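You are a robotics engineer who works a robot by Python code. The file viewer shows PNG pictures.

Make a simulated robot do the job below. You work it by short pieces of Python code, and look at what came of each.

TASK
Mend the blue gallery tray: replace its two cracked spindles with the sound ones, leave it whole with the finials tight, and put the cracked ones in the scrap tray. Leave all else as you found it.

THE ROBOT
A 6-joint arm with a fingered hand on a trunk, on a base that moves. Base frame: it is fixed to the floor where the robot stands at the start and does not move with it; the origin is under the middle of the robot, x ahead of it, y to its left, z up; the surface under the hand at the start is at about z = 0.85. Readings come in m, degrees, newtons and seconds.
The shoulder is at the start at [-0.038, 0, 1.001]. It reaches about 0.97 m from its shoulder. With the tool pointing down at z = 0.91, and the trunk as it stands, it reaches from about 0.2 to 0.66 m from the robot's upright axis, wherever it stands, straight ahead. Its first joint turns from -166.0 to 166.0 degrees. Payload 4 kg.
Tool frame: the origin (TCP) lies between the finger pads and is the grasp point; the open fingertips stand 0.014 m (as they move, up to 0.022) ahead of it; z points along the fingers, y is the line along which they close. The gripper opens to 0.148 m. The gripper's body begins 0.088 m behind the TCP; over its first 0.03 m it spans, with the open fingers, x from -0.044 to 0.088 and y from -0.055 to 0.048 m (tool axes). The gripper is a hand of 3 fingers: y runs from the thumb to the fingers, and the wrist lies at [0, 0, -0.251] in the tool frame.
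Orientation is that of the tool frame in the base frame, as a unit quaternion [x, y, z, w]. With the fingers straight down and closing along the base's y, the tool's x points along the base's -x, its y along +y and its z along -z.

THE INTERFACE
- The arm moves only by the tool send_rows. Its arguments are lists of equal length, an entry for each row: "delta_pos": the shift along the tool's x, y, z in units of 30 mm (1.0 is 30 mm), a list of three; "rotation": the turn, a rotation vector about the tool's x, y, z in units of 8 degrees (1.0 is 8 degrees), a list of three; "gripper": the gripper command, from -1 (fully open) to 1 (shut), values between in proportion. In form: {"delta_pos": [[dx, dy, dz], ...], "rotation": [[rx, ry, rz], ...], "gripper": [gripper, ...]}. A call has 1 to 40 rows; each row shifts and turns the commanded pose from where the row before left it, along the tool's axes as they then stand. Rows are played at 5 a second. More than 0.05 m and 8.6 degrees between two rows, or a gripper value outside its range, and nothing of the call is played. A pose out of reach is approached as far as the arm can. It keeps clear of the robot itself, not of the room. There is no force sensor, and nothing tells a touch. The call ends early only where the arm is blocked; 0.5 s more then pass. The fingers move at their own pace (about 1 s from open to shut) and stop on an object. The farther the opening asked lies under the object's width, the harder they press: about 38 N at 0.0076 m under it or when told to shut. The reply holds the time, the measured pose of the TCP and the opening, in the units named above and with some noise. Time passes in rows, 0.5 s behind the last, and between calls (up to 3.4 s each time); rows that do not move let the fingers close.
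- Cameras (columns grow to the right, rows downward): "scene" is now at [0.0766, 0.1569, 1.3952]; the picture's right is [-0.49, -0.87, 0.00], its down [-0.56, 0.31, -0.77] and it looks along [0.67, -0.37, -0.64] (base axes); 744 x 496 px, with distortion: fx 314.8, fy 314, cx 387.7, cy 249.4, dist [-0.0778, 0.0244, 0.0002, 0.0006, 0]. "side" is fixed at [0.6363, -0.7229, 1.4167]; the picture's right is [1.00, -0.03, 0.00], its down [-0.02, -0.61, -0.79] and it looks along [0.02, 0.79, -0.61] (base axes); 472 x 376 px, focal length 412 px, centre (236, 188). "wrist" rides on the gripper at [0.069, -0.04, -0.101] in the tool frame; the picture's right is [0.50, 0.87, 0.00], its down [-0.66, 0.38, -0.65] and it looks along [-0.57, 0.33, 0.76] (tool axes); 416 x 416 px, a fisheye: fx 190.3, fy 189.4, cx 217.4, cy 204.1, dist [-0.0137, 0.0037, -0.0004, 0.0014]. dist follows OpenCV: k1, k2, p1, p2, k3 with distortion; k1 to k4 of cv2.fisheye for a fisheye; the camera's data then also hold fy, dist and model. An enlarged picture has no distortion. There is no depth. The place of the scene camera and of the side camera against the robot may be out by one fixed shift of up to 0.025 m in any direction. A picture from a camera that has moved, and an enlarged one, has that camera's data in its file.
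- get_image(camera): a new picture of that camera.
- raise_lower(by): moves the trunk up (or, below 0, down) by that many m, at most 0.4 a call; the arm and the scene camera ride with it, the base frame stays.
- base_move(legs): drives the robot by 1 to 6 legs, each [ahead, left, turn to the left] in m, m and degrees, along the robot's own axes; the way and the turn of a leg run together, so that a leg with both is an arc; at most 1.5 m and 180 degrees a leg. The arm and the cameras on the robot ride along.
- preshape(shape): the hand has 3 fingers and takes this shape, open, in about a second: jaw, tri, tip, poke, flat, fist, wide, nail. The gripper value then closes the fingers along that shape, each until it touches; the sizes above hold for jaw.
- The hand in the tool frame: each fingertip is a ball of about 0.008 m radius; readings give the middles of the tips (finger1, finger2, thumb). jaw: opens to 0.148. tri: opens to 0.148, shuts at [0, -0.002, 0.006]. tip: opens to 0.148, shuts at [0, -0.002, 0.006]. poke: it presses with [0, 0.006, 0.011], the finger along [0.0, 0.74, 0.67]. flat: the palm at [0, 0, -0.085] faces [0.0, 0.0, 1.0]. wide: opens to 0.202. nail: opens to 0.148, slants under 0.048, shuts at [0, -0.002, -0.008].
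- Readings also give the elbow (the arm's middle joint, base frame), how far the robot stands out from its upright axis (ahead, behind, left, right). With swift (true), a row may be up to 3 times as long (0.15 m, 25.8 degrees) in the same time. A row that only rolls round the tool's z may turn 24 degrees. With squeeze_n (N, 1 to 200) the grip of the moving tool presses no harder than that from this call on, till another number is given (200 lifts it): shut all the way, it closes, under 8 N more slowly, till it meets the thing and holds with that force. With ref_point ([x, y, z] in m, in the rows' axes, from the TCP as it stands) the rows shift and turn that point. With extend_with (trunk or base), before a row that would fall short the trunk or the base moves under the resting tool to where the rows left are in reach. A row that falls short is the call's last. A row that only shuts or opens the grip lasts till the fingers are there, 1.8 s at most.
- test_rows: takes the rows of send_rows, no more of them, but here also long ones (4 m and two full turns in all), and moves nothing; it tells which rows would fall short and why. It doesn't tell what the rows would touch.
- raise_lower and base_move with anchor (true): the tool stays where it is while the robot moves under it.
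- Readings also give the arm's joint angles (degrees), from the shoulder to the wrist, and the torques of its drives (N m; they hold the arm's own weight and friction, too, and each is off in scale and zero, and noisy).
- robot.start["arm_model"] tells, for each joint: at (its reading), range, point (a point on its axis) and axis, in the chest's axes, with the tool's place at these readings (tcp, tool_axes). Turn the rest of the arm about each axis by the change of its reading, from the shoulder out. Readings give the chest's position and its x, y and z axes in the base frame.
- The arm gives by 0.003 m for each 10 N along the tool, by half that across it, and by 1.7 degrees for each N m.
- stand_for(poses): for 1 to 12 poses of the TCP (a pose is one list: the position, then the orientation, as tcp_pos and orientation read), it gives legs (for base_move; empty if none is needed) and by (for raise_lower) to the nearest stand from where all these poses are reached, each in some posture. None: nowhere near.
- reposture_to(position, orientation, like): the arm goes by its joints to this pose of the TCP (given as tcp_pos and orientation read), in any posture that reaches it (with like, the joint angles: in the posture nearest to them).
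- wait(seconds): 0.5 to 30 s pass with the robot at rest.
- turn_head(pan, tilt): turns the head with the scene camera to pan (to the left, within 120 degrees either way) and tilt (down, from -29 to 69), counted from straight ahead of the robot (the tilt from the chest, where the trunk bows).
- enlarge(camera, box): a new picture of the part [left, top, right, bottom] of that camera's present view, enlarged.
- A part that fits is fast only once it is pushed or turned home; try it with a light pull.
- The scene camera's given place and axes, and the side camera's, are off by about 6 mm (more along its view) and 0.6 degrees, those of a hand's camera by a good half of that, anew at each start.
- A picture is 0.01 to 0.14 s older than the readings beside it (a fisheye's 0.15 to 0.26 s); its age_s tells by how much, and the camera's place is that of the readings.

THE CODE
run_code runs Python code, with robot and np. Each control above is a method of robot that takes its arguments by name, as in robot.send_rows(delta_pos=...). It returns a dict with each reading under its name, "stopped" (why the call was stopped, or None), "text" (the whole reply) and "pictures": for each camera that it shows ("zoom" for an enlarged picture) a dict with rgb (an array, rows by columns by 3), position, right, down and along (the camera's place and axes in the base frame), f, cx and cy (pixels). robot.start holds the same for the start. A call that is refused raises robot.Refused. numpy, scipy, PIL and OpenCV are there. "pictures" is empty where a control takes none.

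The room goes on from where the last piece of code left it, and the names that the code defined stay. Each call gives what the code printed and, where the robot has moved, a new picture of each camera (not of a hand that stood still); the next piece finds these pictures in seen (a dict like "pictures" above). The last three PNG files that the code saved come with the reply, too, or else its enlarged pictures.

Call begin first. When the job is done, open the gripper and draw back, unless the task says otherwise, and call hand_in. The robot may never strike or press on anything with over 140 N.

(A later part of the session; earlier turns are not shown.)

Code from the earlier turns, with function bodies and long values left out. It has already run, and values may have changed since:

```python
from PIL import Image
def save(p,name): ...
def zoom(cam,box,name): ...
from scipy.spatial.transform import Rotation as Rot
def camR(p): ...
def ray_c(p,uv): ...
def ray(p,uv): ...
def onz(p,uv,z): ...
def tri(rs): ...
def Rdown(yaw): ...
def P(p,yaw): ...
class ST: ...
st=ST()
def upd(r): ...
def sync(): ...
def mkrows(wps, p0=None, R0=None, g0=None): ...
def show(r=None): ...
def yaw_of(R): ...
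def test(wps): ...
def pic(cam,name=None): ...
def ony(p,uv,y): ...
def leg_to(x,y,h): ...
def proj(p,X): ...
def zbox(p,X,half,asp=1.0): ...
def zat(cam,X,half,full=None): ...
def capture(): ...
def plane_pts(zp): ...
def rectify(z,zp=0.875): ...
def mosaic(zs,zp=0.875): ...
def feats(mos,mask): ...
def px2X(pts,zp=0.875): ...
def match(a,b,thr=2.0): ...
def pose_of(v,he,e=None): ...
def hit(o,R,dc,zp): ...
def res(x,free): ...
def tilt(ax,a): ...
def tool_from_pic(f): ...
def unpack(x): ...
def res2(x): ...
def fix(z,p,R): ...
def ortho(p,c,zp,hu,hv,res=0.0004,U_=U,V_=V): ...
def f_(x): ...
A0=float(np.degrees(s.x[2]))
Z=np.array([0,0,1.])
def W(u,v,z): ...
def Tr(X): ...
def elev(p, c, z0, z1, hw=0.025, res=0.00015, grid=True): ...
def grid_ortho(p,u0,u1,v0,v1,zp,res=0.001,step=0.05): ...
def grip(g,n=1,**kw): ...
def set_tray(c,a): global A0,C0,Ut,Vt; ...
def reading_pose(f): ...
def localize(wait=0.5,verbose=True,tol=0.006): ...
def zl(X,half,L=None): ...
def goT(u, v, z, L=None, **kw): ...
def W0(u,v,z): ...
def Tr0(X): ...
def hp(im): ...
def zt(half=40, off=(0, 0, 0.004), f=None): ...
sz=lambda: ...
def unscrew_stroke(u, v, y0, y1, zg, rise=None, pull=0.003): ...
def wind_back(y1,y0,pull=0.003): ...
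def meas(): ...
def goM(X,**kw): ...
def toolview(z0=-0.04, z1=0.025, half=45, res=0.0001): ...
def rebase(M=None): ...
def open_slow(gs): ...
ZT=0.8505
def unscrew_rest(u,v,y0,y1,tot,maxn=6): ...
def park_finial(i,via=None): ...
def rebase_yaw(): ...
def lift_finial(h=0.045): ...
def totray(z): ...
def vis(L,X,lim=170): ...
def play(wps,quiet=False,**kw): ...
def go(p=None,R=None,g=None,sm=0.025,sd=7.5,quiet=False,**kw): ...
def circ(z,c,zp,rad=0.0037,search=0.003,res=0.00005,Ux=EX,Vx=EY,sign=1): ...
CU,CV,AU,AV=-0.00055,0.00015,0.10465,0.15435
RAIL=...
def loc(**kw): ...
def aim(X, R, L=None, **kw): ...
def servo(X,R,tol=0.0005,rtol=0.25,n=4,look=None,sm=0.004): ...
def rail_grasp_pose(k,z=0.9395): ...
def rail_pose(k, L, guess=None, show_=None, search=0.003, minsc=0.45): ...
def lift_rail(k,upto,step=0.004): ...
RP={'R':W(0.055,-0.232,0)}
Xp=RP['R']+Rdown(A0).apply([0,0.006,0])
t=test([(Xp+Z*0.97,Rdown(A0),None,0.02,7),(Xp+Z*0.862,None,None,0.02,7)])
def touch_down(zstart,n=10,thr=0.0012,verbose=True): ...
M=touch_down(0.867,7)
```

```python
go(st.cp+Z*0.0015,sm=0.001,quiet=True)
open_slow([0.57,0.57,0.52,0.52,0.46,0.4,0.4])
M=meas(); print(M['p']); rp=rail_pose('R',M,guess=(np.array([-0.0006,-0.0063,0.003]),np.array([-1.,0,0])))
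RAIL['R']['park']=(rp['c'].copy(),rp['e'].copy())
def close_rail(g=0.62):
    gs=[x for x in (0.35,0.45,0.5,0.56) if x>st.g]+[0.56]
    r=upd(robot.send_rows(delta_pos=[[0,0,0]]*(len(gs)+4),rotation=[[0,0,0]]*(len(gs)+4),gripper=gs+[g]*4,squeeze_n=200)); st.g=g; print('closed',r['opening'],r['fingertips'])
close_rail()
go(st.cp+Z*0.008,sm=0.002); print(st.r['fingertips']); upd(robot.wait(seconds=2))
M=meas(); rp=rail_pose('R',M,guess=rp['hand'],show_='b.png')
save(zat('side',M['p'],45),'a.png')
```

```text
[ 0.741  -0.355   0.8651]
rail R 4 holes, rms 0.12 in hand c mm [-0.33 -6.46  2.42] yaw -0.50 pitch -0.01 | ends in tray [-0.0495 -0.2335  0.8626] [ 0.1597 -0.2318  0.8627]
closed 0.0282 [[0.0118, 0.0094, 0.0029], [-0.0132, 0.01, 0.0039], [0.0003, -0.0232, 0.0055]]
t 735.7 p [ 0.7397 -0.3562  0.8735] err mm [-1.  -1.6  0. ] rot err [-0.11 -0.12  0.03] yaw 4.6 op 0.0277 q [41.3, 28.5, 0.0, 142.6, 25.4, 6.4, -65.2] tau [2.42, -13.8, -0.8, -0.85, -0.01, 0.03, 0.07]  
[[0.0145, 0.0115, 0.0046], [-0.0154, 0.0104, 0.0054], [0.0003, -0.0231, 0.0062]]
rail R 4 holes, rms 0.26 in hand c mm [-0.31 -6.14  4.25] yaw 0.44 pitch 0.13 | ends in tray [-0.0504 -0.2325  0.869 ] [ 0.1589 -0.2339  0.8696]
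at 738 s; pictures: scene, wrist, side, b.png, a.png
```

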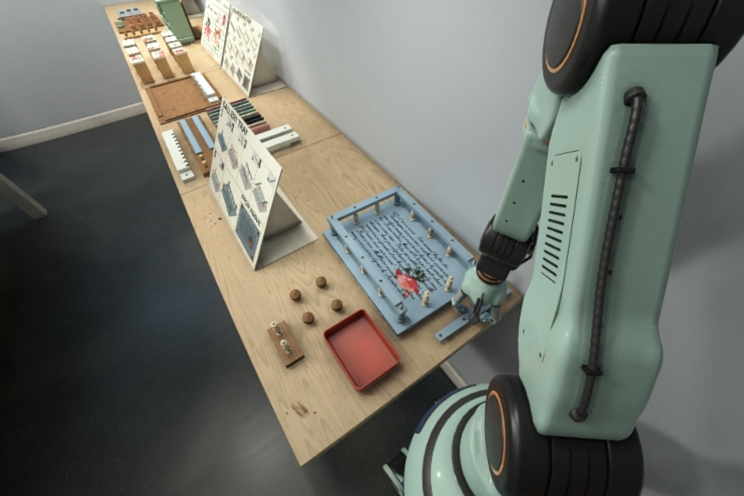

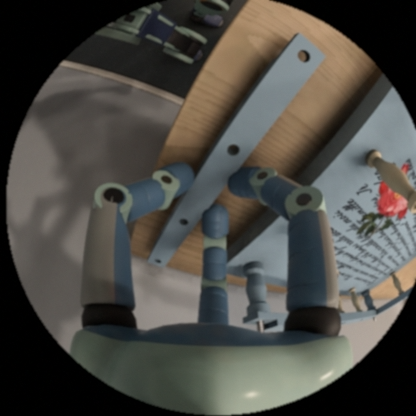

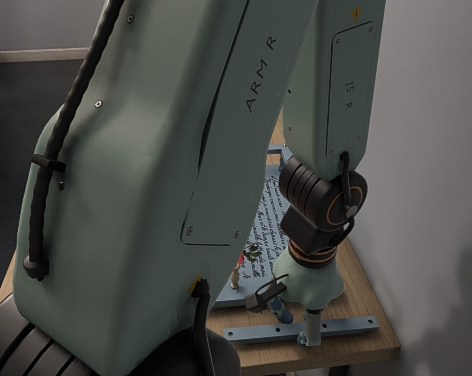

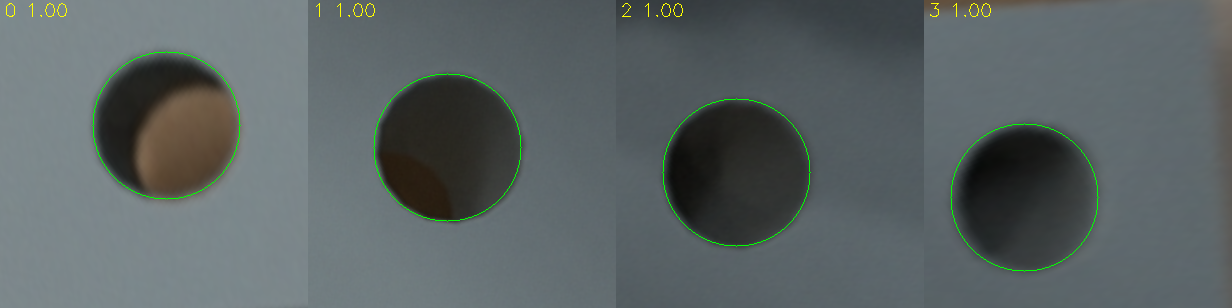

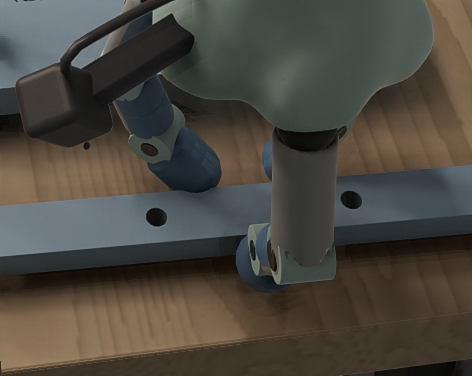

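```python
def rail_report(k,guess):
    M=meas(); rp=rail_pose(k,M,guess=guess); tips=np.array(st.r['fingertips'])
    print('   tips',st.r['fingertips'],'tips below top edge mm %.1f'%((tips[:,2].mean()-rp['hand'][0][2])*1000),'tcp z %.4f'%M['p'][2]); return rp
gs_=(np.array([-0.0004,-0.0063,0.003]),np.array([-1.,0,0]))
for zc,g in [(0.8635,0.62),(0.8655,0.595),(0.862,0.60)]:
    go(st.cp*[1,1,0]+Z*0.867,sm=0.002,quiet=True); open_slow([0.55,0.5,0.45,0.4,0.4])
    go(st.cp*[1,1,0]+Z*zc,sm=0.001,quiet=True); print('TRY',zc,g); rail_report('R',gs_)
    close_rail(g); rail_report('R',gs_)
    go(st.cp*[1,1,0]+Z*0.873,sm=0.002,quiet=True); upd(robot.wait(seconds=2)); rail_report('R',gs_)
go(st.cp*[1,1,0]+Z*0.867,sm=0.002,quiet=True); open_slow([0.55,0.5,0.45,0.4,0.4]); rp=rail_report('R',gs_); RAIL['R']['park']=(rp['c'].copy(),rp['e'].copy())
save(zat('side',st.p,45),'a.png')
```

```text
TRY 0.8635 0.62
rail R 4 holes, rms 0.15 in hand c mm [-1.01 -7.29  2.6 ] yaw 0.52 pitch -0.04 | ends in tray [-0.0504 -0.2323  0.8615] [ 0.1589 -0.2343  0.862 ]
   tips [[0.0254, 0.0149, 0.0056], [-0.0257, 0.0146, 0.0054], [0.0004, -0.03, 0.0049]] tips below top edge mm 2.7 tcp z 0.8643
closed 0.0285 [[0.0075, 0.0092, 0.0009], [-0.007, 0.0087, 0.001], [0.0002, -0.0231, 0.0045]]
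rail R 4 holes, rms 0.20 in hand c mm [-1.04 -6.73  1.48] yaw 0.21 pitch -0.06 | ends in tray [-0.0501 -0.2316  0.8621] [ 0.1592 -0.2325  0.8621]
   tips [[0.0075, 0.0092, 0.0009], [-0.007, 0.0087, 0.001], [0.0002, -0.0231, 0.0045]] tips below top edge mm 0.7 tcp z 0.8636
rail R 3 holes, rms 0.21 in hand c mm [-0.99 -6.09  4.09] yaw 0.35 pitch -0.96 | ends in tray [-0.0508 -0.2315  0.8703] [ 0.1585 -0.2326  0.8668]
   tips [[0.0179, 0.011, 0.0053], [-0.017, 0.0096, 0.0061], [-0.0001, -0.0235, 0.0065]] tips below top edge mm 1.9 tcp z 0.8726
TRY 0.8655 0.595
rail R 4 holes, rms 0.20 in hand c mm [-0.98 -6.82  3.03] yaw 1.28 pitch 0.02 | ends in tray [-0.0495 -0.2293  0.8617] [ 0.1597 -0.2341  0.8621]
   tips [[0.0254, 0.015, 0.0065], [-0.0255, 0.0155, 0.0063], [0.0001, -0.0294, 0.0064]] tips below top edge mm 3.4 tcp z 0.8649
closed 0.0305 [[0.0156, 0.0115, 0.0039], [-0.0152, 0.0111, 0.0033], [0.0, -0.023, 0.0058]]
rail R 4 holes, rms 0.12 in hand c mm [-0.61 -6.7   2.43] yaw -0.56 pitch -0.04 | ends in tray [-0.0501 -0.2329  0.8625] [ 0.1592 -0.231   0.8626]
   tips [[0.0156, 0.0115, 0.0039], [-0.0152, 0.0111, 0.0033], [0.0, -0.023, 0.0058]] tips below top edge mm 1.9 tcp z 0.8650
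rail R 4 holes, rms 0.20 in hand c mm [-0.87 -6.09  3.77] yaw 0.79 pitch 0.31 | ends in tray [-0.0509 -0.231   0.8676] [ 0.1584 -0.2339  0.8689]
   tips [[0.0188, 0.0108, 0.0056], [-0.0172, 0.011, 0.005], [-0.0002, -0.0233, 0.0057]] tips below top edge mm 1.7 tcp z 0.8720
TRY 0.862 0.6
rail R 4 holes, rms 0.12 in hand c mm [-1.85 -6.69  2.49] yaw 0.64 pitch -0.17 | ends in tray [-0.0501 -0.2318  0.8624] [ 0.1592 -0.2344  0.8622]
   tips [[0.0252, 0.0148, 0.0061], [-0.0271, 0.0146, 0.006], [-0.0004, -0.0299, 0.0053]] tips below top edge mm 3.3 tcp z 0.8648
closed 0.0311 [[0.0068, 0.0098, 0.0001], [-0.007, 0.0103, 0.0011], [0.0005, -0.0216, 0.0032]]
rail R 2 holes, rms 0.02 in hand c mm [-2.51 -5.65  0.7 ] yaw 0.26 pitch -0.75 | ends in tray [-0.0487 -0.2319  0.8625] [ 0.1606 -0.233   0.8605]
   tips [[0.0068, 0.0098, 0.0001], [-0.007, 0.0103, 0.0011], [0.0005, -0.0216, 0.0032]] tips below top edge mm 0.8 tcp z 0.8622
rail R 3 holes, rms 0.42 in hand c mm [-2.37 -7.38  5.25] yaw -0.15 pitch -2.42 | ends in tray [-0.048  -0.2337  0.8722] [ 0.1611 -0.2335  0.8634]
   tips [[0.0151, 0.0105, 0.0057], [-0.0156, 0.0105, 0.0058], [0.0002, -0.0243, 0.0064]] tips below top edge mm 0.7 tcp z 0.8730
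rail R 4 holes, rms 0.22 in hand c mm [-2.42 -7.94  4.31] yaw 0.37 pitch -0.01 | ends in tray [-0.0482 -0.2337  0.8625] [ 0.1611 -0.2351  0.8623]
   tips [[0.026, 0.0158, 0.0062], [-0.0256, 0.0152, 0.006], [0.0, -0.0294, 0.0062]] tips below top edge mm 1.8 tcp z 0.8667
at 771 s; pictures: scene, wrist, side, a.png
```

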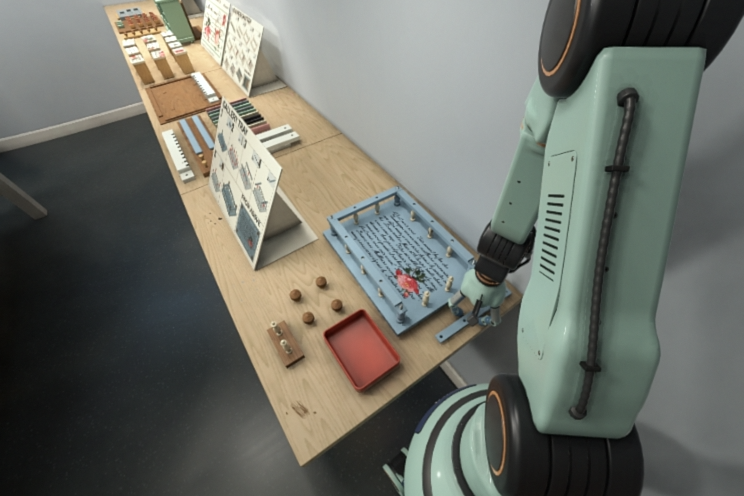

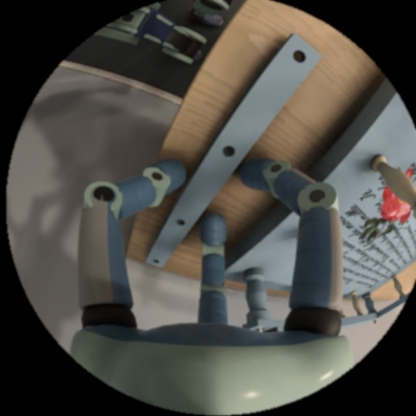

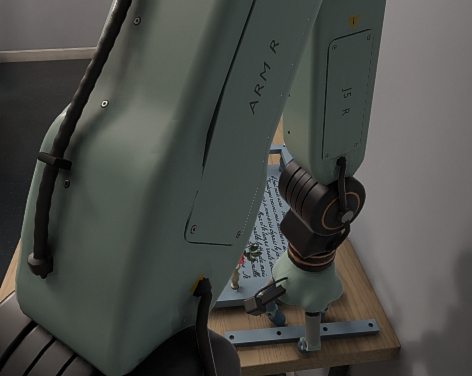

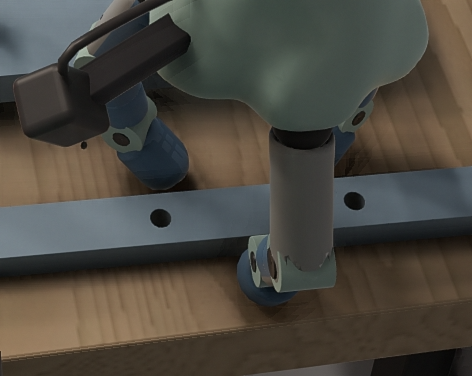

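```python
go(st.cp+Z*0.035,sm=0.004,quiet=True); go(st.cp*[1,1,0]+Z*1.0,sm=0.015); rebase()
X,R=rail_grasp_pose('L')
go(X+Z*0.06,R,g=0.25,quiet=True); rebase(); go(X+Z*0.025,sm=0.012,quiet=True)
L=loc(); aim(X,R,sm=0.006,quiet=True)
L=servo(X,R); L=loc(wait=0)
rp=rail_pose('L',L,show_='a.png')
```

```text
t 774.4 p [ 0.7411 -0.3565  1.0016] err mm [ 0.4 -1.9  1.6] rot err [-0.11 -0.12 -0.09] yaw 4.5 op 0.0451 q [42.6, 5.2, 0.0, 140.9, 5.5, 30.9, -45.9] tau [2.84, -9.03, -1.04, -3.75, 0.01, 0.04, 0.01]  
loc n 604 tool in tray [0.0017 0.1577 0.966 ] yaw-A0 -0.08 tilt [ 0.01 -0.23] | vs reading mm [ 0.2 -1.7 -0.4] deg [-0.07  0.03  0.1 ] | vs cmd [ 2.5 -2.6  1.5]
servo 4 left mm [ 0.31 -0.4   0.51] deg [-0.22  0.25 -0.45]
loc n 444 tool in tray [-0.0009  0.1609  0.939 ] yaw-A0 0.45 tilt [0.27 0.21] | vs reading mm [-0.4 -1.   0. ] deg [-0.01  0.03 -0.05] | vs cmd [ 1.3 -2.1  1.4]
rail L 3 holes, rms 0.02 in hand c mm [-0.21 -6.07 -2.05] yaw 0.37 pitch -0.25 | ends in tray [-0.1053  0.1547  0.941 ] [0.104  0.155  0.9411]
at 785 s; pictures: scene, wrist, side, a.png
```

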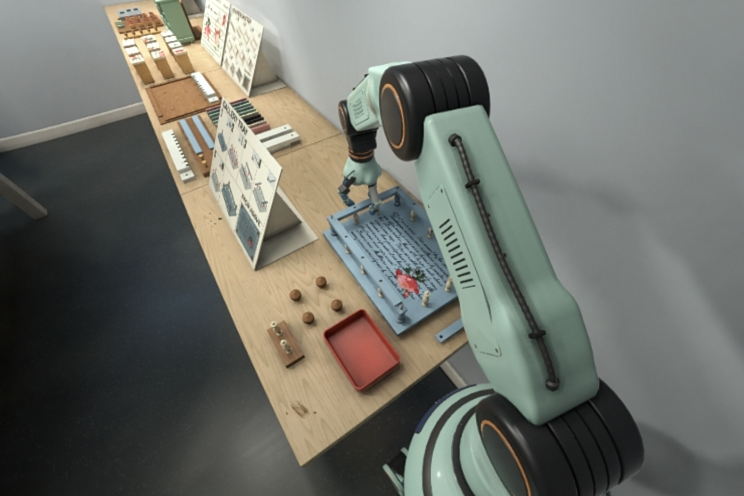

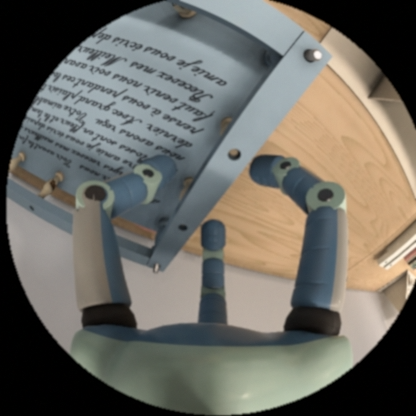

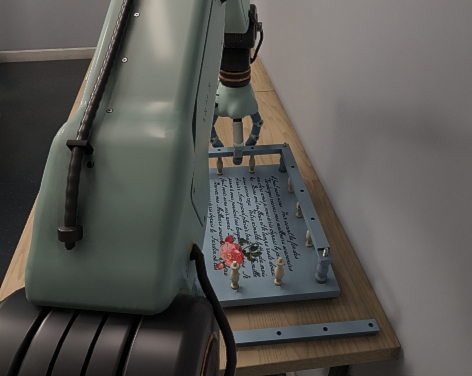

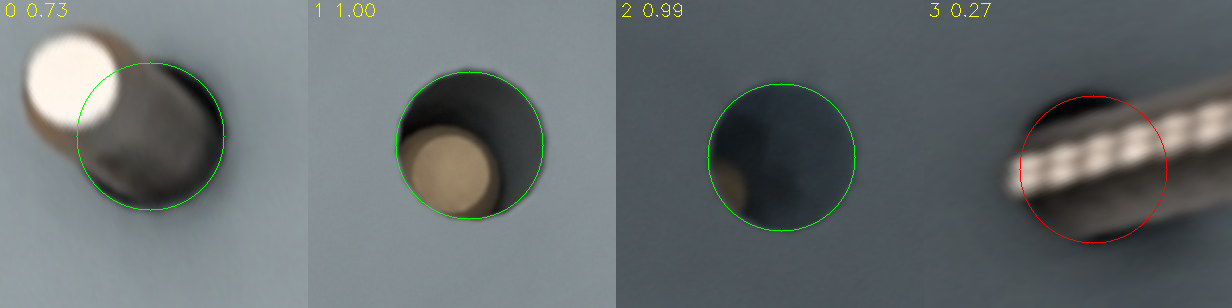

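```python
go(R=Rot.from_euler('z',-0.25,degrees=True)*st.cR,quiet=True); L=loc()
close_rail(0.615); L=loc()
lift_rail('L',0.018)
go(st.cp+Z*0.015,sm=0.003); L=loc(); rp=rail_pose('L',L,show_='a.png'); RAIL['L']['hand']=rp['hand']; print(st.r['fingertips'])
save(zat('side',W(0,0.155,0.93),40),'b.png')
```

```text
loc n 463 tool in tray [-0.0009  0.161   0.939 ] yaw-A0 -0.06 tilt [-0.12  0.47] | vs reading mm [-0.3 -1.5 -0.3] deg [-0.01  0.03 -0.01] | vs cmd [ 1.3 -2.   1.4]
closed 0.0308 [[0.0137, 0.0101, 0.0043], [-0.0135, 0.0099, 0.0027], [0.0005, -0.0229, 0.0049]]
loc n 473 tool in tray [-0.0009  0.1615  0.9396] yaw-A0 -0.05 tilt [-0.14  0.45] | vs reading mm [ 0.2 -1.1  0.5] deg [-0.    0.02 -0.  ] | vs cmd [ 1.2 -1.5  2. ]
rail L 3 holes, rms 0.09 in hand c mm [-0.39 -6.95 -1.99] yaw -0.14 pitch 0.23 | ends in tray [-0.1051  0.1544  0.9414] [0.1042 0.1547 0.9417]
rail L 3 holes, rms 0.31 in hand c mm [-0.31 -6.26  0.91] yaw -0.13 pitch 0.42 | ends in tray [-0.1055  0.1547  0.941 ] [0.1038 0.155  0.9419]
rail L 3 holes, rms 0.20 in hand c mm [-0.26 -6.27  1.17] yaw -0.11 pitch -0.50 | ends in tray [-0.1044  0.1549  0.9461] [0.1049 0.155  0.9436]
rail L 4 holes, rms 0.35 in hand c mm [-0.1  -6.19  1.36] yaw -0.12 pitch -0.37 | ends in tray [-0.1043  0.1537  0.9508] [0.105  0.1539 0.9488]
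rail L 4 holes, rms 0.35 in hand c mm [-0.15 -6.35  1.2 ] yaw 0.06 pitch -0.48 | ends in tray [-0.1061  0.155   0.9554] [0.1032 0.1546 0.9531]
rail L 4 holes, rms 0.18 in hand c mm [-0.19 -6.29  1.23] yaw 0.05 pitch -0.47 | ends in tray [-0.106   0.1551  0.9578] [0.1033 0.1548 0.9554]
rail L 4 holes, rms 0.14 in hand c mm [-0.31 -6.26  1.48] yaw 0.04 pitch -0.35 | ends in tray [-0.1052  0.1543  0.963 ] [0.104  0.1539 0.9611]
t 800.9 p [0.6545 0.0268 0.9777] err mm [ 1.  -1.4  1.1] rot err [-0.03  0.36 -0.14] yaw 4.5 op 0.026 q [14.3, 46.7, 0.0, 70.0, 1.6, 58.7, -13.7] tau [2.59, -24.43, -1.1, -5.99, 0.02, 0.05, 0.03]  
loc n 666 tool in tray [-0.0006  0.1606  0.9775] yaw-A0 -0.06 tilt [-0.16  0.46] | vs reading mm [ 0.3 -0.7  0.1] deg [-0.02  0.09  0.02] | vs cmd [ 1.6 -2.   0.9]
rail L 4 holes, rms 0.50 in hand c mm [-0.3  -6.34  1.53] yaw -0.08 pitch -0.29 | ends in tray [-0.105   0.1542  0.9768] [0.1043 0.1543 0.9751]
[[0.0155, 0.0103, 0.0043], [-0.0157, 0.0102, 0.0065], [-0.0001, -0.0223, 0.0061]]
at 801 s; pictures: scene, wrist, side, a.png, b.png
```

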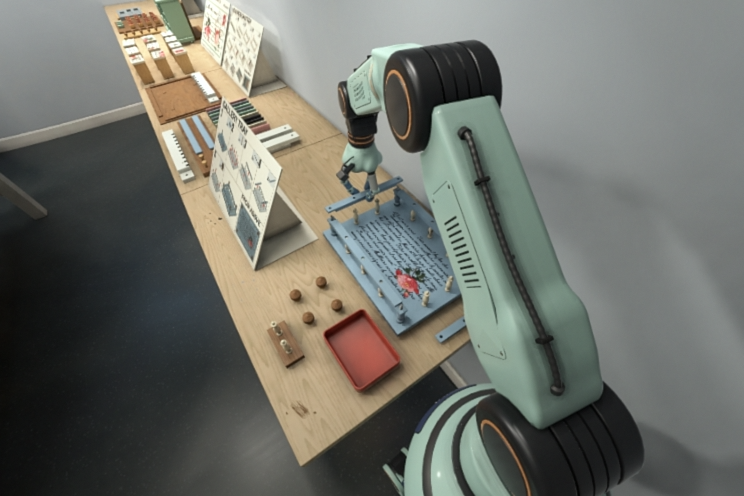

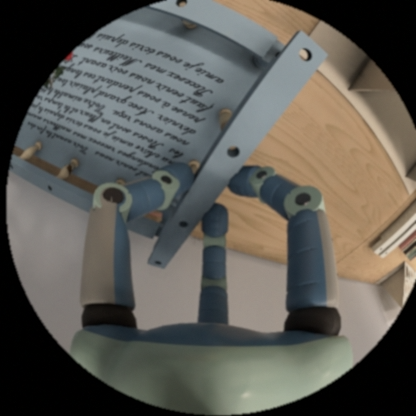

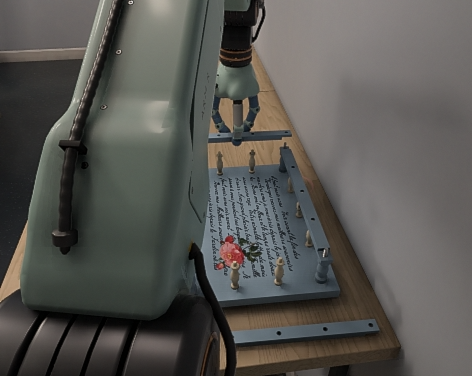

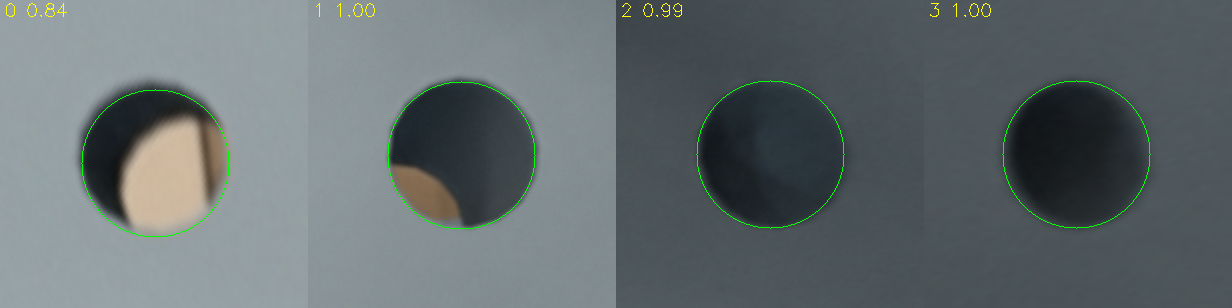

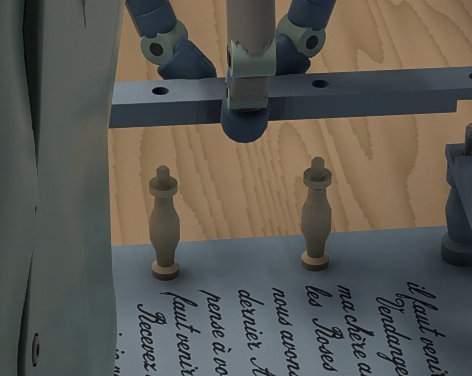

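```python
rebase(); rebase_yaw()
Rp=Rdown(A0)
RP['L']=W0(-0.352,0.099,0); Xp=RP['L']+Rp.apply([0,0.006,0])
go(W(0,0.05,0.99),Rp,sm=0.012,quiet=True)
go(W0(-0.352,0.05,0.99),sm=0.012,quiet=True); rebase()
go(W0(-0.352,0.085,0.93),sm=0.01,quiet=True); rebase()
M=meas(); rp=rail_pose('L',M); print(Tr0(M['p']))
save(zat('scene',st.p+Z*0.05,70),'a.png')
```

```text
yaw rebased -0.14
rail L 4 holes, rms 0.09 in hand c mm [-0.23 -6.25  1.61] yaw 0.03 pitch -0.36 | ends in tray [-0.4115  0.0819  0.9292] [-0.2022  0.0817  0.9273]
[-0.35    0.085   0.9298]
at 811 s; pictures: scene, wrist, side, a.png
```

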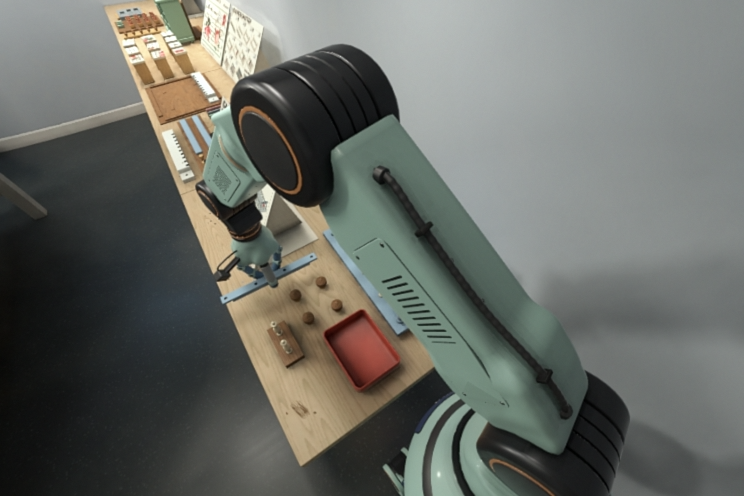

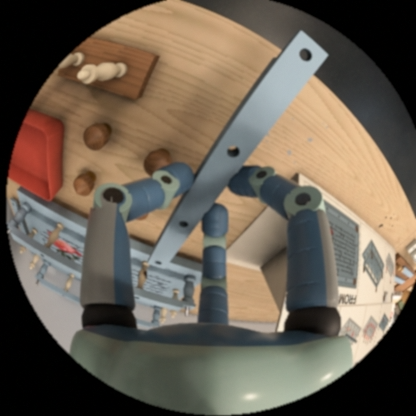

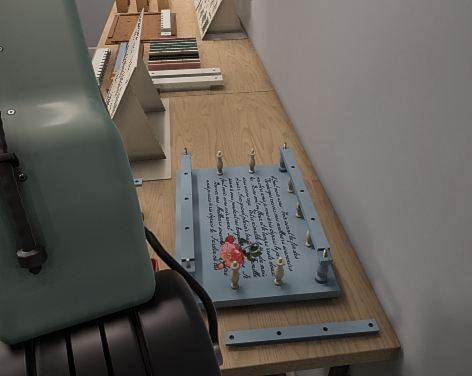

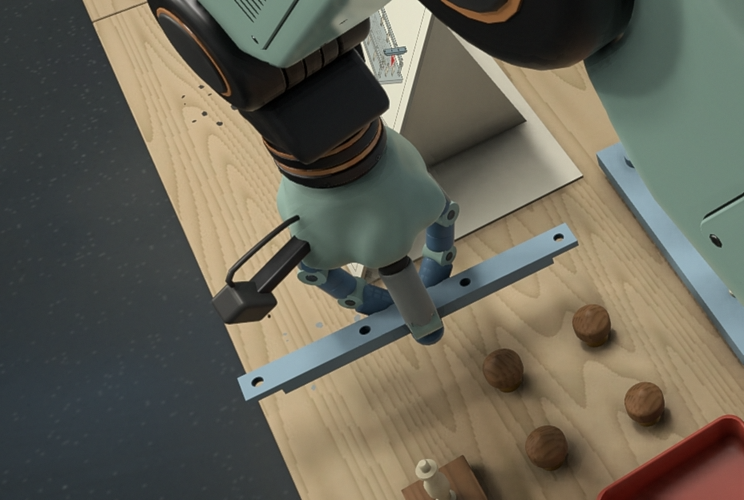

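```python
go(Xp+Z*0.90,sm=0.006,quiet=True); rebase(); go(Xp+Z*0.870,sm=0.004,quiet=True); rebase()
M=touch_down(0.868,4,thr=0.001)
go(st.cp*[1,1,0]+Z*max(0.8655,st.cp[2]),sm=0.001,quiet=True)
open_slow([0.56,0.56,0.51,0.51,0.46,0.4,0.4])
rp=rail_report('L',gs_); RAIL['L']['park']=(rp['c'].copy(),rp['e'].copy())
save(zat('scene',st.p+Z*0.03,60),'a.png')
go(st.cp+Z*0.035,sm=0.005,quiet=True); go(W0(-0.35,0.05,1.0),sm=0.015); rebase()
```

```text
0.867 0.8661 [2.2, -24.06, -0.95, -5.34, 0.04, -0.06, 0.06] [[0.0155, 0.0103, 0.0043], [-0.0157, 0.0102, 0.0065], [-0.0001, -0.0223, 0.0061]]
0.866 0.8662 [2.02, -24.25, -1.0, -4.71, 0.0, 0.04, -0.01] [[0.0155, 0.0103, 0.0043], [-0.0157, 0.0102, 0.0065], [-0.0001, -0.0223, 0.0061]]
0.865 0.8656 [1.63, -23.85, -1.03, -5.37, -0.01, 0.11, -0.01] [[0.0155, 0.0103, 0.0043], [-0.0157, 0.0102, 0.0065], [-0.0001, -0.0223, 0.0061]]
0.864 0.8656 [2.11, -22.03, -1.0, -3.86, 0.01, -0.05, 0.05] [[0.0155, 0.0103, 0.0043], [-0.0157, 0.0102, 0.0065], [-0.0001, -0.0223, 0.0061]]
rail L 4 holes, rms 0.20 in hand c mm [-0.27 -6.71  2.77] yaw 0.33 pitch 0.32 | ends in tray [-0.4138  0.1018  0.8626] [-0.2045  0.1007  0.8632]
   tips [[0.0254, 0.0149, 0.0055], [-0.026, 0.0159, 0.0052], [-0.0002, -0.0298, 0.0062]] tips below top edge mm 2.9 tcp z 0.8656
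t 824.3 p [ 0.3589 -0.1026  0.998 ] err mm [ 0.5  2.7 -2. ] rot err [-0.35  0.22  0.03] yaw 4.6 op 0.0447 q [-16.7, 31.6, 0.0, 95.0, -1.2, 49.4, 18.7] tau [1.99, -19.71, -0.83, -6.04, 0.09, 0.1, 0.0]
at 824 s; pictures: scene, wrist, side, a.png
```

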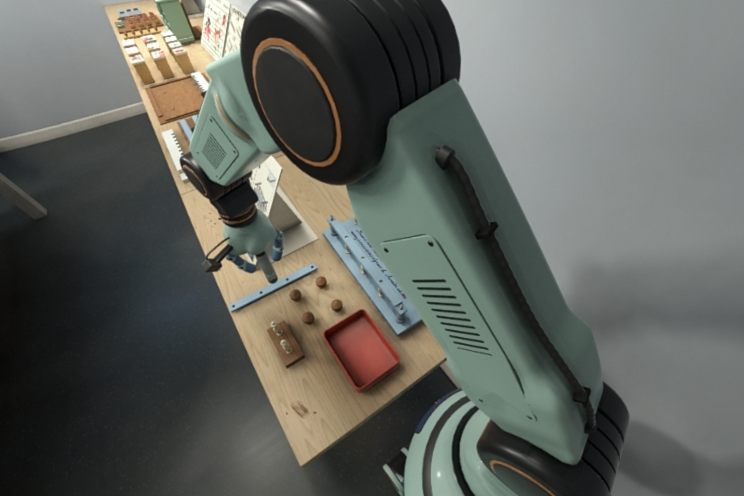

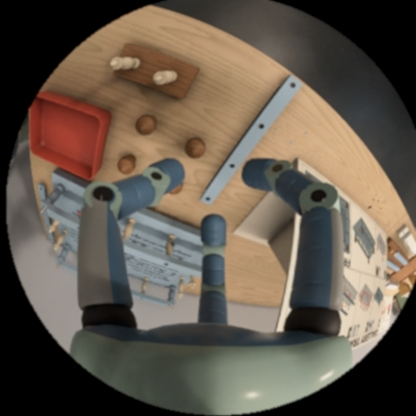

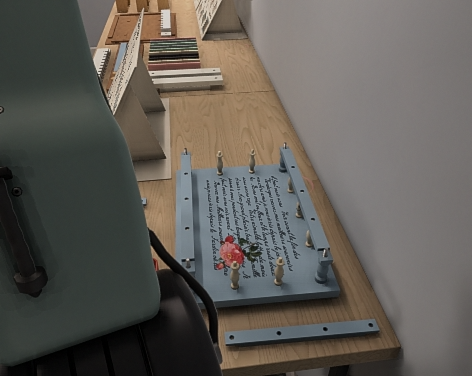

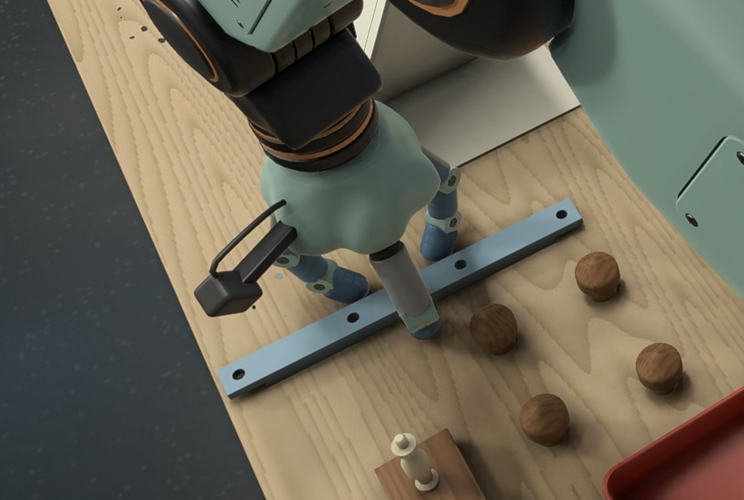

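```python
def servo(X,R,tol=0.0005,rtol=0.3,n=4,look=None,sm=0.004):
    look=look or (lambda: loc(verbose=False))
    for k in range(n+1):
        L=look(); e=np.array(X)-L['p']; er=(R*L['R'].inv()).as_rotvec(degrees=True)
        if (np.abs(e).max()<tol and np.abs(er).max()<rtol) or k==n: break
        gn=1.0 if k==0 else 0.6
        go(st.cp+gn*np.where(np.abs(e)>tol*0.5,e,0),Rot.from_rotvec(gn*np.where(np.abs(er)>rtol*0.7,er,0),degrees=True)*st.cR,sm=sm,quiet=True)
    print('servo',k,'left mm',np.round(e*1000,2),'deg',np.round(er,2)); return L
X,R=rail_grasp_pose('N',0.939)
go(W(-0.10,-0.03,1.01),Rdown(A0),g=0.25,quiet=True); go(X+Z*0.06,R,quiet=True); rebase(); rebase_yaw(); go(X+Z*0.025,R,sm=0.012,quiet=True)
L=loc(); set_tray(*L['tray']); X,R=rail_grasp_pose('N',0.939); L=loc(wait=0); aim(X,R,sm=0.006,quiet=True)
L=servo(X,R); L=loc(wait=0)
rp=rail_pose('N',L,show_='a.png')
```

```text
yaw rebased -0.06
loc n 675 tool in tray [-0.0998 -0.0014  0.9646] yaw-A0 -89.92 tilt [-0.54 -0.1 ] | vs reading mm [1.3 0.1 0.2] deg [0.05 0.03 0.08] | vs cmd [-0.5 -1.6  0.6]
loc n 611 tool in tray [-0.0999 -0.0015  0.9645] yaw-A0 -89.92 tilt [-0.5  -0.07] | vs reading mm [-0.1 -0.1  0. ] deg [ 0.08 -0.01  0.  ] | vs cmd [-1.9 -1.8  0.5]
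servo 1 left mm [-0.19  0.24  0.06] deg [-0.09  0.14 -0.08]
loc n 554 tool in tray [-0.099  -0.0001  0.9389] yaw-A0 -89.92 tilt [0.16 0.07] | vs reading mm [-1.3 -0.9  0.4] deg [ 0.03  0.05 -0.09] | vs cmd [-2.4 -1.7  1.3]
rail N 3 holes, rms 0.03 in hand c mm [-0.18 -6.2  -2.19] yaw 0.05 pitch 0.16 | ends in tray [-0.1052 -0.1546  0.9413] [-0.1053  0.1541  0.9408]
at 834 s; pictures: scene, wrist, side, a.png
```

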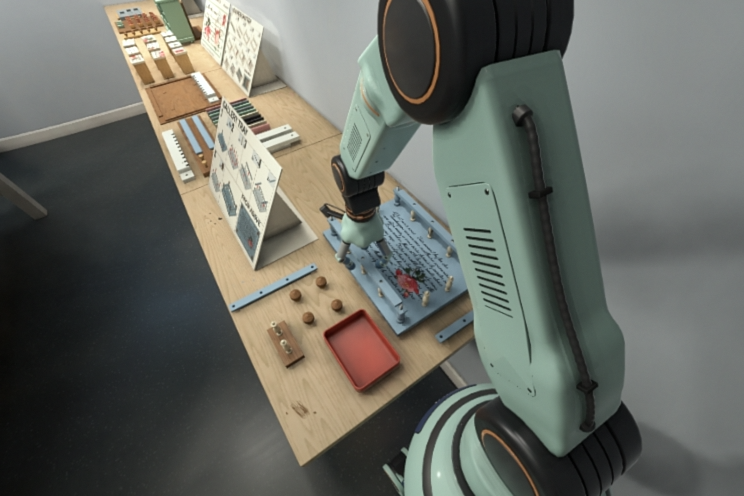

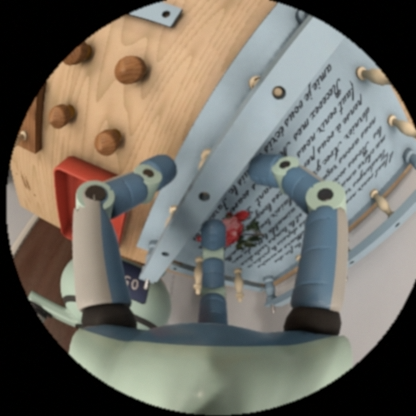

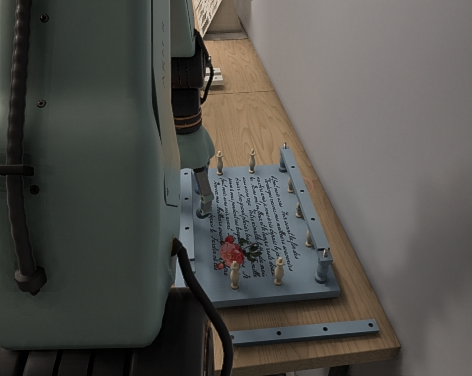

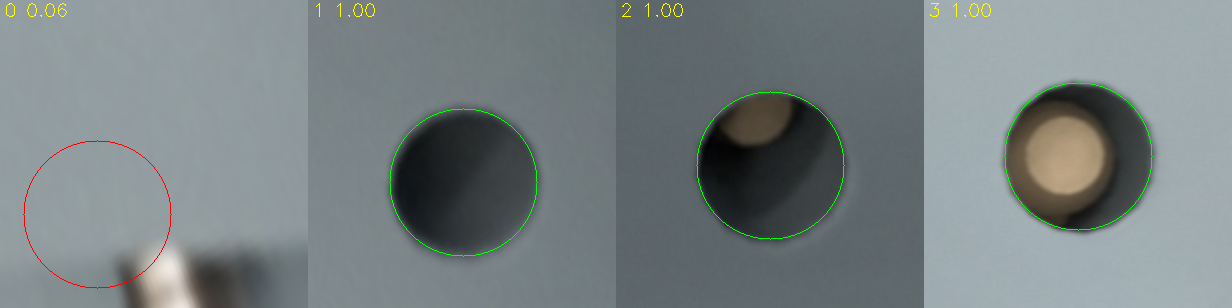

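```python
close_rail(0.615); L=loc()
lift_rail('N',0.023)
go(st.cp+Z*0.012,sm=0.003); L=loc(); rp=rail_pose('N',L,show_='a.png'); RAIL['N']['hand']=rp['hand']; print(st.r['fingertips'])
save(zat('scene',W(-0.1,0.0,0.93),60),'b.png')
```

```text
closed 0.0298 [[0.0115, 0.0098, 0.003], [-0.0121, 0.0098, 0.003], [-0.0005, -0.0232, 0.0046]]
loc n 461 tool in tray [-0.0984 -0.0001  0.9394] yaw-A0 -89.92 tilt [0.13 0.08] | vs reading mm [-1.1 -0.2  0.7] deg [ 0.04 -0.01 -0.09] | vs cmd [-1.8 -1.7  1.9]
rail N 3 holes, rms 0.03 in hand c mm [ 0.01 -6.57 -1.62] yaw 0.10 pitch 0.16 | ends in tray [-0.105  -0.1545  0.9413] [-0.1049  0.1542  0.9408]
rail N 3 holes, rms 0.07 in hand c mm [-0.07 -6.51 -0.33] yaw 0.40 pitch 0.28 | ends in tray [-0.1058 -0.1543  0.943 ] [-0.104   0.1544  0.9421]
rail N 3 holes, rms 0.02 in hand c mm [-0.3  -6.6   0.32] yaw 0.21 pitch 0.12 | ends in tray [-0.1054 -0.1545  0.9455] [-0.1046  0.1542  0.9454]
rail N 3 holes, rms 0.00 in hand c mm [-0.3  -6.6   0.32] yaw 0.20 pitch 0.10 | ends in tray [-0.1054 -0.1545  0.9497] [-0.1047  0.1542  0.9497]
rail N 3 holes, rms 0.10 in hand c mm [-0.3  -6.63  0.32] yaw 0.20 pitch 0.10 | ends in tray [-0.1048 -0.1538  0.9543] [-0.1043  0.1549  0.9541]
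rail N 3 holes, rms 0.05 in hand c mm [-0.32 -6.63  0.5 ] yaw 0.09 pitch 0.08 | ends in tray [-0.106  -0.154   0.9581] [-0.1059  0.1547  0.9583]
rail N 3 holes, rms 0.05 in hand c mm [-0.32 -6.64  0.51] yaw 0.15 pitch 0.11 | ends in tray [-0.1058 -0.1553  0.9626] [-0.1054  0.1534  0.9624]
rail N 3 holes, rms 0.00 in hand c mm [-0.32 -6.64  0.5 ] yaw 0.16 pitch 0.14 | ends in tray [-0.1042 -0.1543  0.9667] [-0.1038  0.1544  0.9663]
t 849.7 p [ 0.5688 -0.1395  0.9789] err mm [-2.4 -0.   1.3] rot err [-0.02  0.25  0.14] yaw -85.4 op 0.028 q [6.5, 24.3, 0.0, 112.7, 0.5, 38.6, 84.3] tau [2.4, -16.87, -0.84, -4.79, 0.04, 0.03, 0.04]  
loc n 516 tool in tray [-0.0984  0.0009  0.9797] yaw-A0 -89.93 tilt [0.17 0.1 ] | vs reading mm [-0.1 -1.   1.2] deg [ 0.03 -0.01 -0.13] | vs cmd [-2.2 -1.4  2.1]
rail N 3 holes, rms 0.10 in hand c mm [-0.35 -6.66  0.56] yaw 0.12 pitch 0.17 | ends in tray [-0.1051 -0.1538  0.9792] [-0.1049  0.1549  0.9789]
[[0.0165, 0.0111, 0.0056], [-0.0172, 0.0119, 0.0044], [-0.0006, -0.0232, 0.0065]]
at 850 s; pictures: scene, wrist, side, a.png, b.png
```

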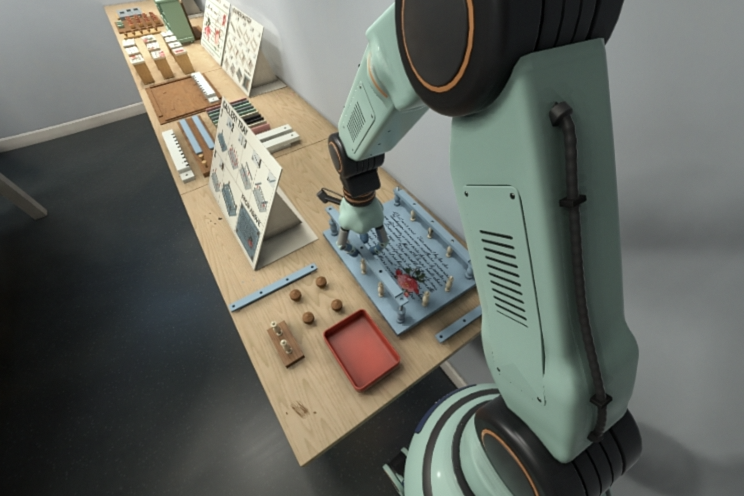

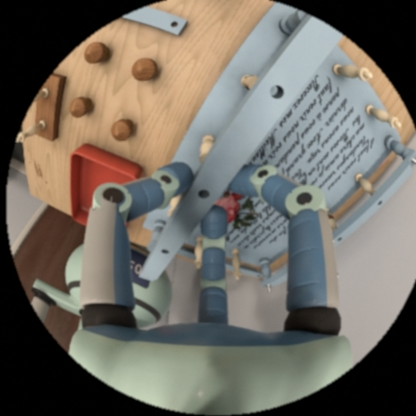

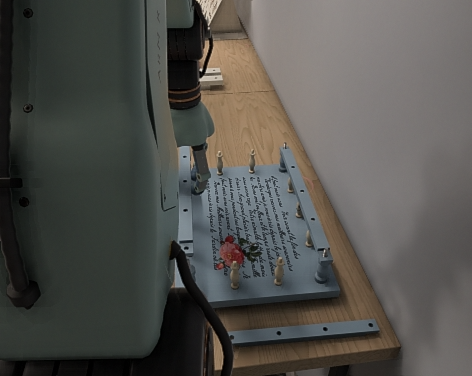

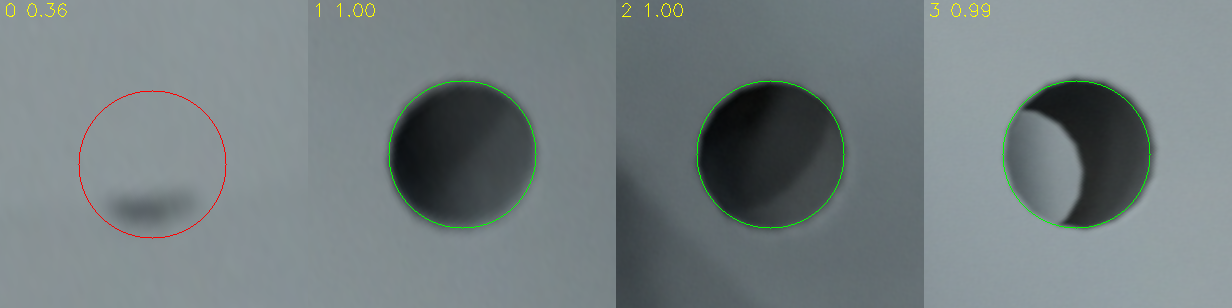

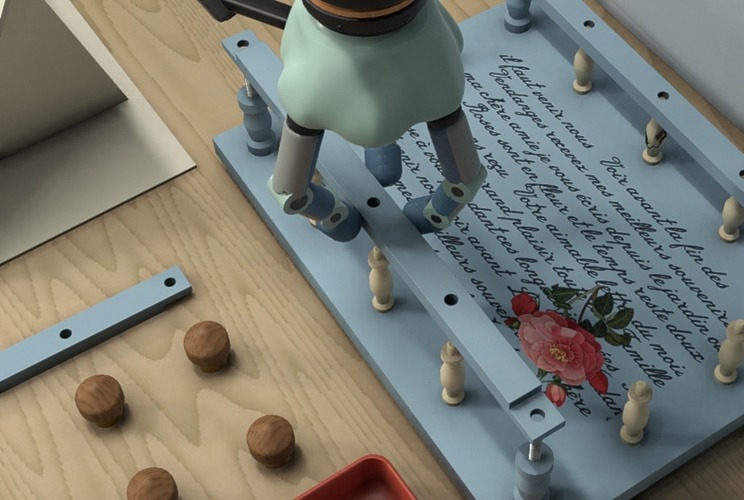

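```python
def to_floor(k):
    R=Rdown(A0-90); Xp=W(CU,CV,0)+R.apply([0,0.006,0])
    L=loc(); aim(Xp+Z*0.985,R,sm=0.01,quiet=True)
    L=loc(); aim(Xp+Z*0.945,R,sm=0.008,quiet=True)
    L=loc(); rp=rail_pose(k,L)
    ends=[Tr(rp['c']+s*rp['e'])[0] for s in (-0.165,0.165)]
    if max(abs(np.array(ends)))>0.008: raise RuntimeError('rail askew')
    aim(Xp+Z*0.90,R,sm=0.005,quiet=True); rebase()
    M=touch_down(0.897,4,thr=0.001)
    go(st.cp*[1,1,0]+Z*max(0.8945,st.cp[2]),sm=0.001,quiet=True)
    open_slow([0.56,0.56,0.51,0.51,0.46,0.4,0.4])
    L=loc(); rp=rail_pose(k,L,guess=(np.array([-0.0003,-0.0065,0.003]),np.array([1.,0,0])))
    RAIL[k]['parkT']=(Tr(rp['c']),Tr(rp['c']+rp['e'])-Tr(rp['c']))
    save(zat('scene',st.p+Z*0.03,70),'a.png')
    go(st.cp+Z*0.03,sm=0.005,quiet=True); go(st.cp*[1,1,0]+Z*1.0,sm=0.015); rebase()
to_floor('N')
```

```text
loc n 491 tool in tray [-0.0984  0.0009  0.9795] yaw-A0 -89.93 tilt [0.18 0.09] | vs reading mm [-0.2 -1.1  1.1] deg [ 0.03 -0.02 -0.13] | vs cmd [-2.2 -1.4  1.9]
loc n 95 tool in tray [ 0.0055 -0.0011  0.9832] yaw-A0 -89.97 tilt [0.2 0.1] | vs reading mm [-0.1 -1.1  0. ] deg [ 0.   -0.01 -0.16] | vs cmd [-2.  -2.7  0.2]
loc n 100 tool in tray [0.006  0.0018 0.9466] yaw-A0 -89.94 tilt [-0.13 -0.4 ] | vs reading mm [-0.6 -0.9  0.8] deg [ 0.01  0.01 -0.05] | vs cmd [-1.5 -1.   1.8]
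rail N 3 holes, rms 0.22 in hand c mm [-0.27 -6.68  0.53] yaw 0.12 pitch 0.04 | ends in tray [-0.0008 -0.1528  0.9473] [-0.0005  0.1559  0.9449]
0.896 0.8966 [2.77, -19.61, -0.95, -4.06, 0.02, -0.08, 0.04] [[0.0174, 0.0105, 0.0056], [-0.0172, 0.0119, 0.0044], [-0.0006, -0.0232, 0.0065]]
0.895 0.8959 [2.61, -19.61, -0.85, -3.97, 0.03, -0.01, 0.01] [[0.0174, 0.0105, 0.0056], [-0.0172, 0.0119, 0.0044], [-0.0006, -0.0232, 0.0065]]
0.894 0.8959 [2.6, -19.8, -0.88, -3.99, 0.02, -0.01, 0.04] [[0.0174, 0.0105, 0.0056], [-0.0172, 0.0119, 0.0044], [-0.0006, -0.0232, 0.0065]]
loc n 75 tool in tray [ 0.0046 -0.0004  0.8967] yaw-A0 -90.23 tilt [-0.16  0.09] | vs reading mm [-0.7 -0.4  1.7] deg [-0.16  0.   -0.05] | vs cmd [-1.2  0.1  2.2]
rail N 3 holes, rms 0.17 in hand c mm [-0.41 -6.57  5.11] yaw 1.29 pitch 0.22 | ends in tray [-0.0061 -0.155   0.892 ] [0.0021 0.1536 0.8913]
t 866.7 p [ 0.6728 -0.1329  1.0012] err mm [-0.2  1.3  1.2] rot err [ 0.02  0.4  -0.02] yaw -85.7 op 0.0446 q [19.3, 24.3, 0.0, 108.1, 2.3, 43.3, 70.5] tau [2.3, -16.91, -1.04, -5.19, 0.04, 0.11, 0.04]
at 867 s; pictures: scene, wrist, side, a.png
```

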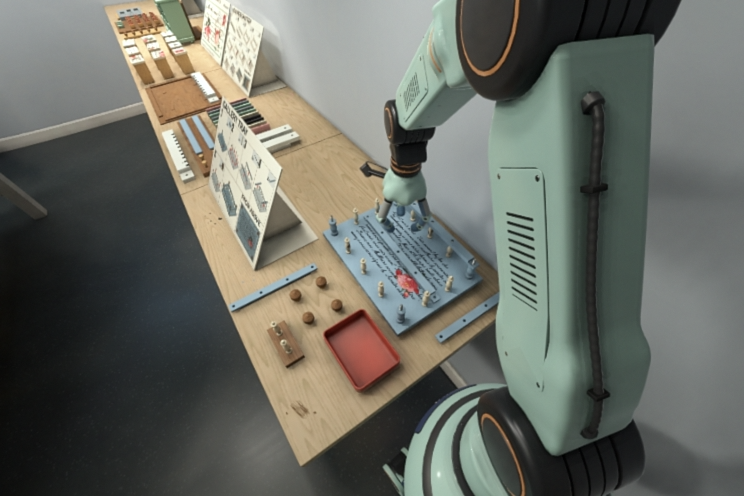

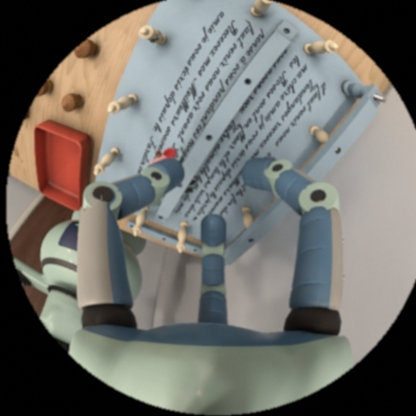

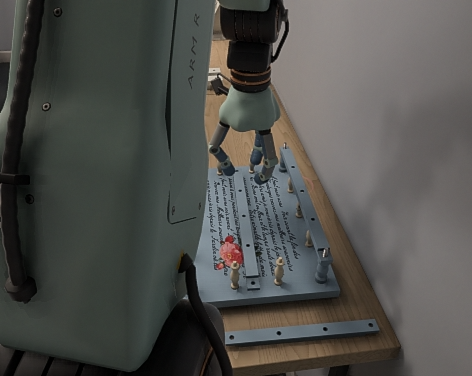

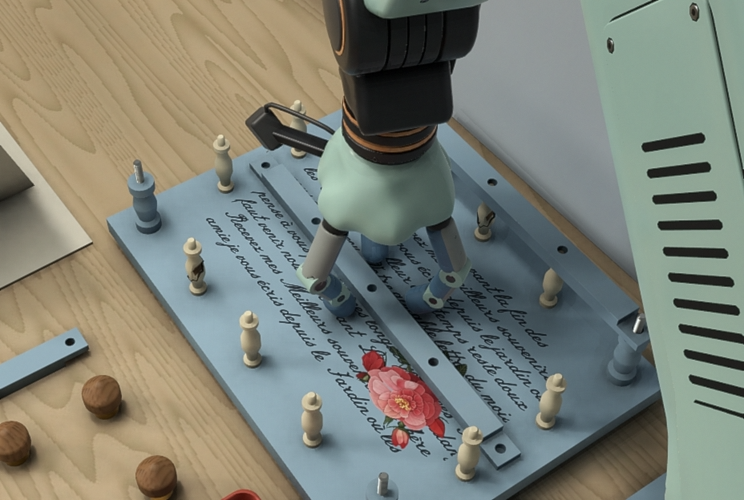

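```python
YS=30
HN=np.array([CU-AU,CV+AV/2]); HF=np.array([CU+AU,CV])
go(W(-0.06,0.03,1.0),Rdown(A0+YS),g=0.5,quiet=True); rebase(); rebase_yaw()
go(W(*HN,0.965),Rdown(A0+YS),sm=0.012,quiet=True)
L=loc()
z=totray(zl(W(*HN,0.91),45)); e1=elev(z,HN,0.865,0.945)
aim(W(*HN,0.9105),Rdown(A0+YS),sm=0.006,quiet=True)
L=servo(W(*HN,0.9105),Rdown(A0+YS)); L=loc(wait=0)
z=totray(zl(W(*HN,0.91),55)); e2=elev(z,HN,0.865,0.945)
Image.fromarray(np.hstack([e1,e2])).save('a.png'); save(zat('scene',W(*HN,0.93),45),'b.png')
```

```text
yaw rebased 0.25
loc n 288 tool in tray [-0.1076  0.0775  0.9665] yaw-A0 30.03 tilt [-0.26 -0.27] | vs reading mm [-0.6 -0.5 -0. ] deg [-0.02 -0.06 -0.07] | vs cmd [-2.4 -0.   1.5]
servo 4 left mm [-0.18  0.02  0.54] deg [-0.11 -0.01 -0.08]
loc n 133 tool in tray [-0.1049  0.0773  0.9099] yaw-A0 30.05 tilt [0.   0.08] | vs reading mm [-0.  -1.3 -0. ] deg [ 0.01 -0.01 -0.11] | vs cmd [-0.3 -0.4 -0.1]
at 880 s; pictures: scene, wrist, side, a.png, b.png
```

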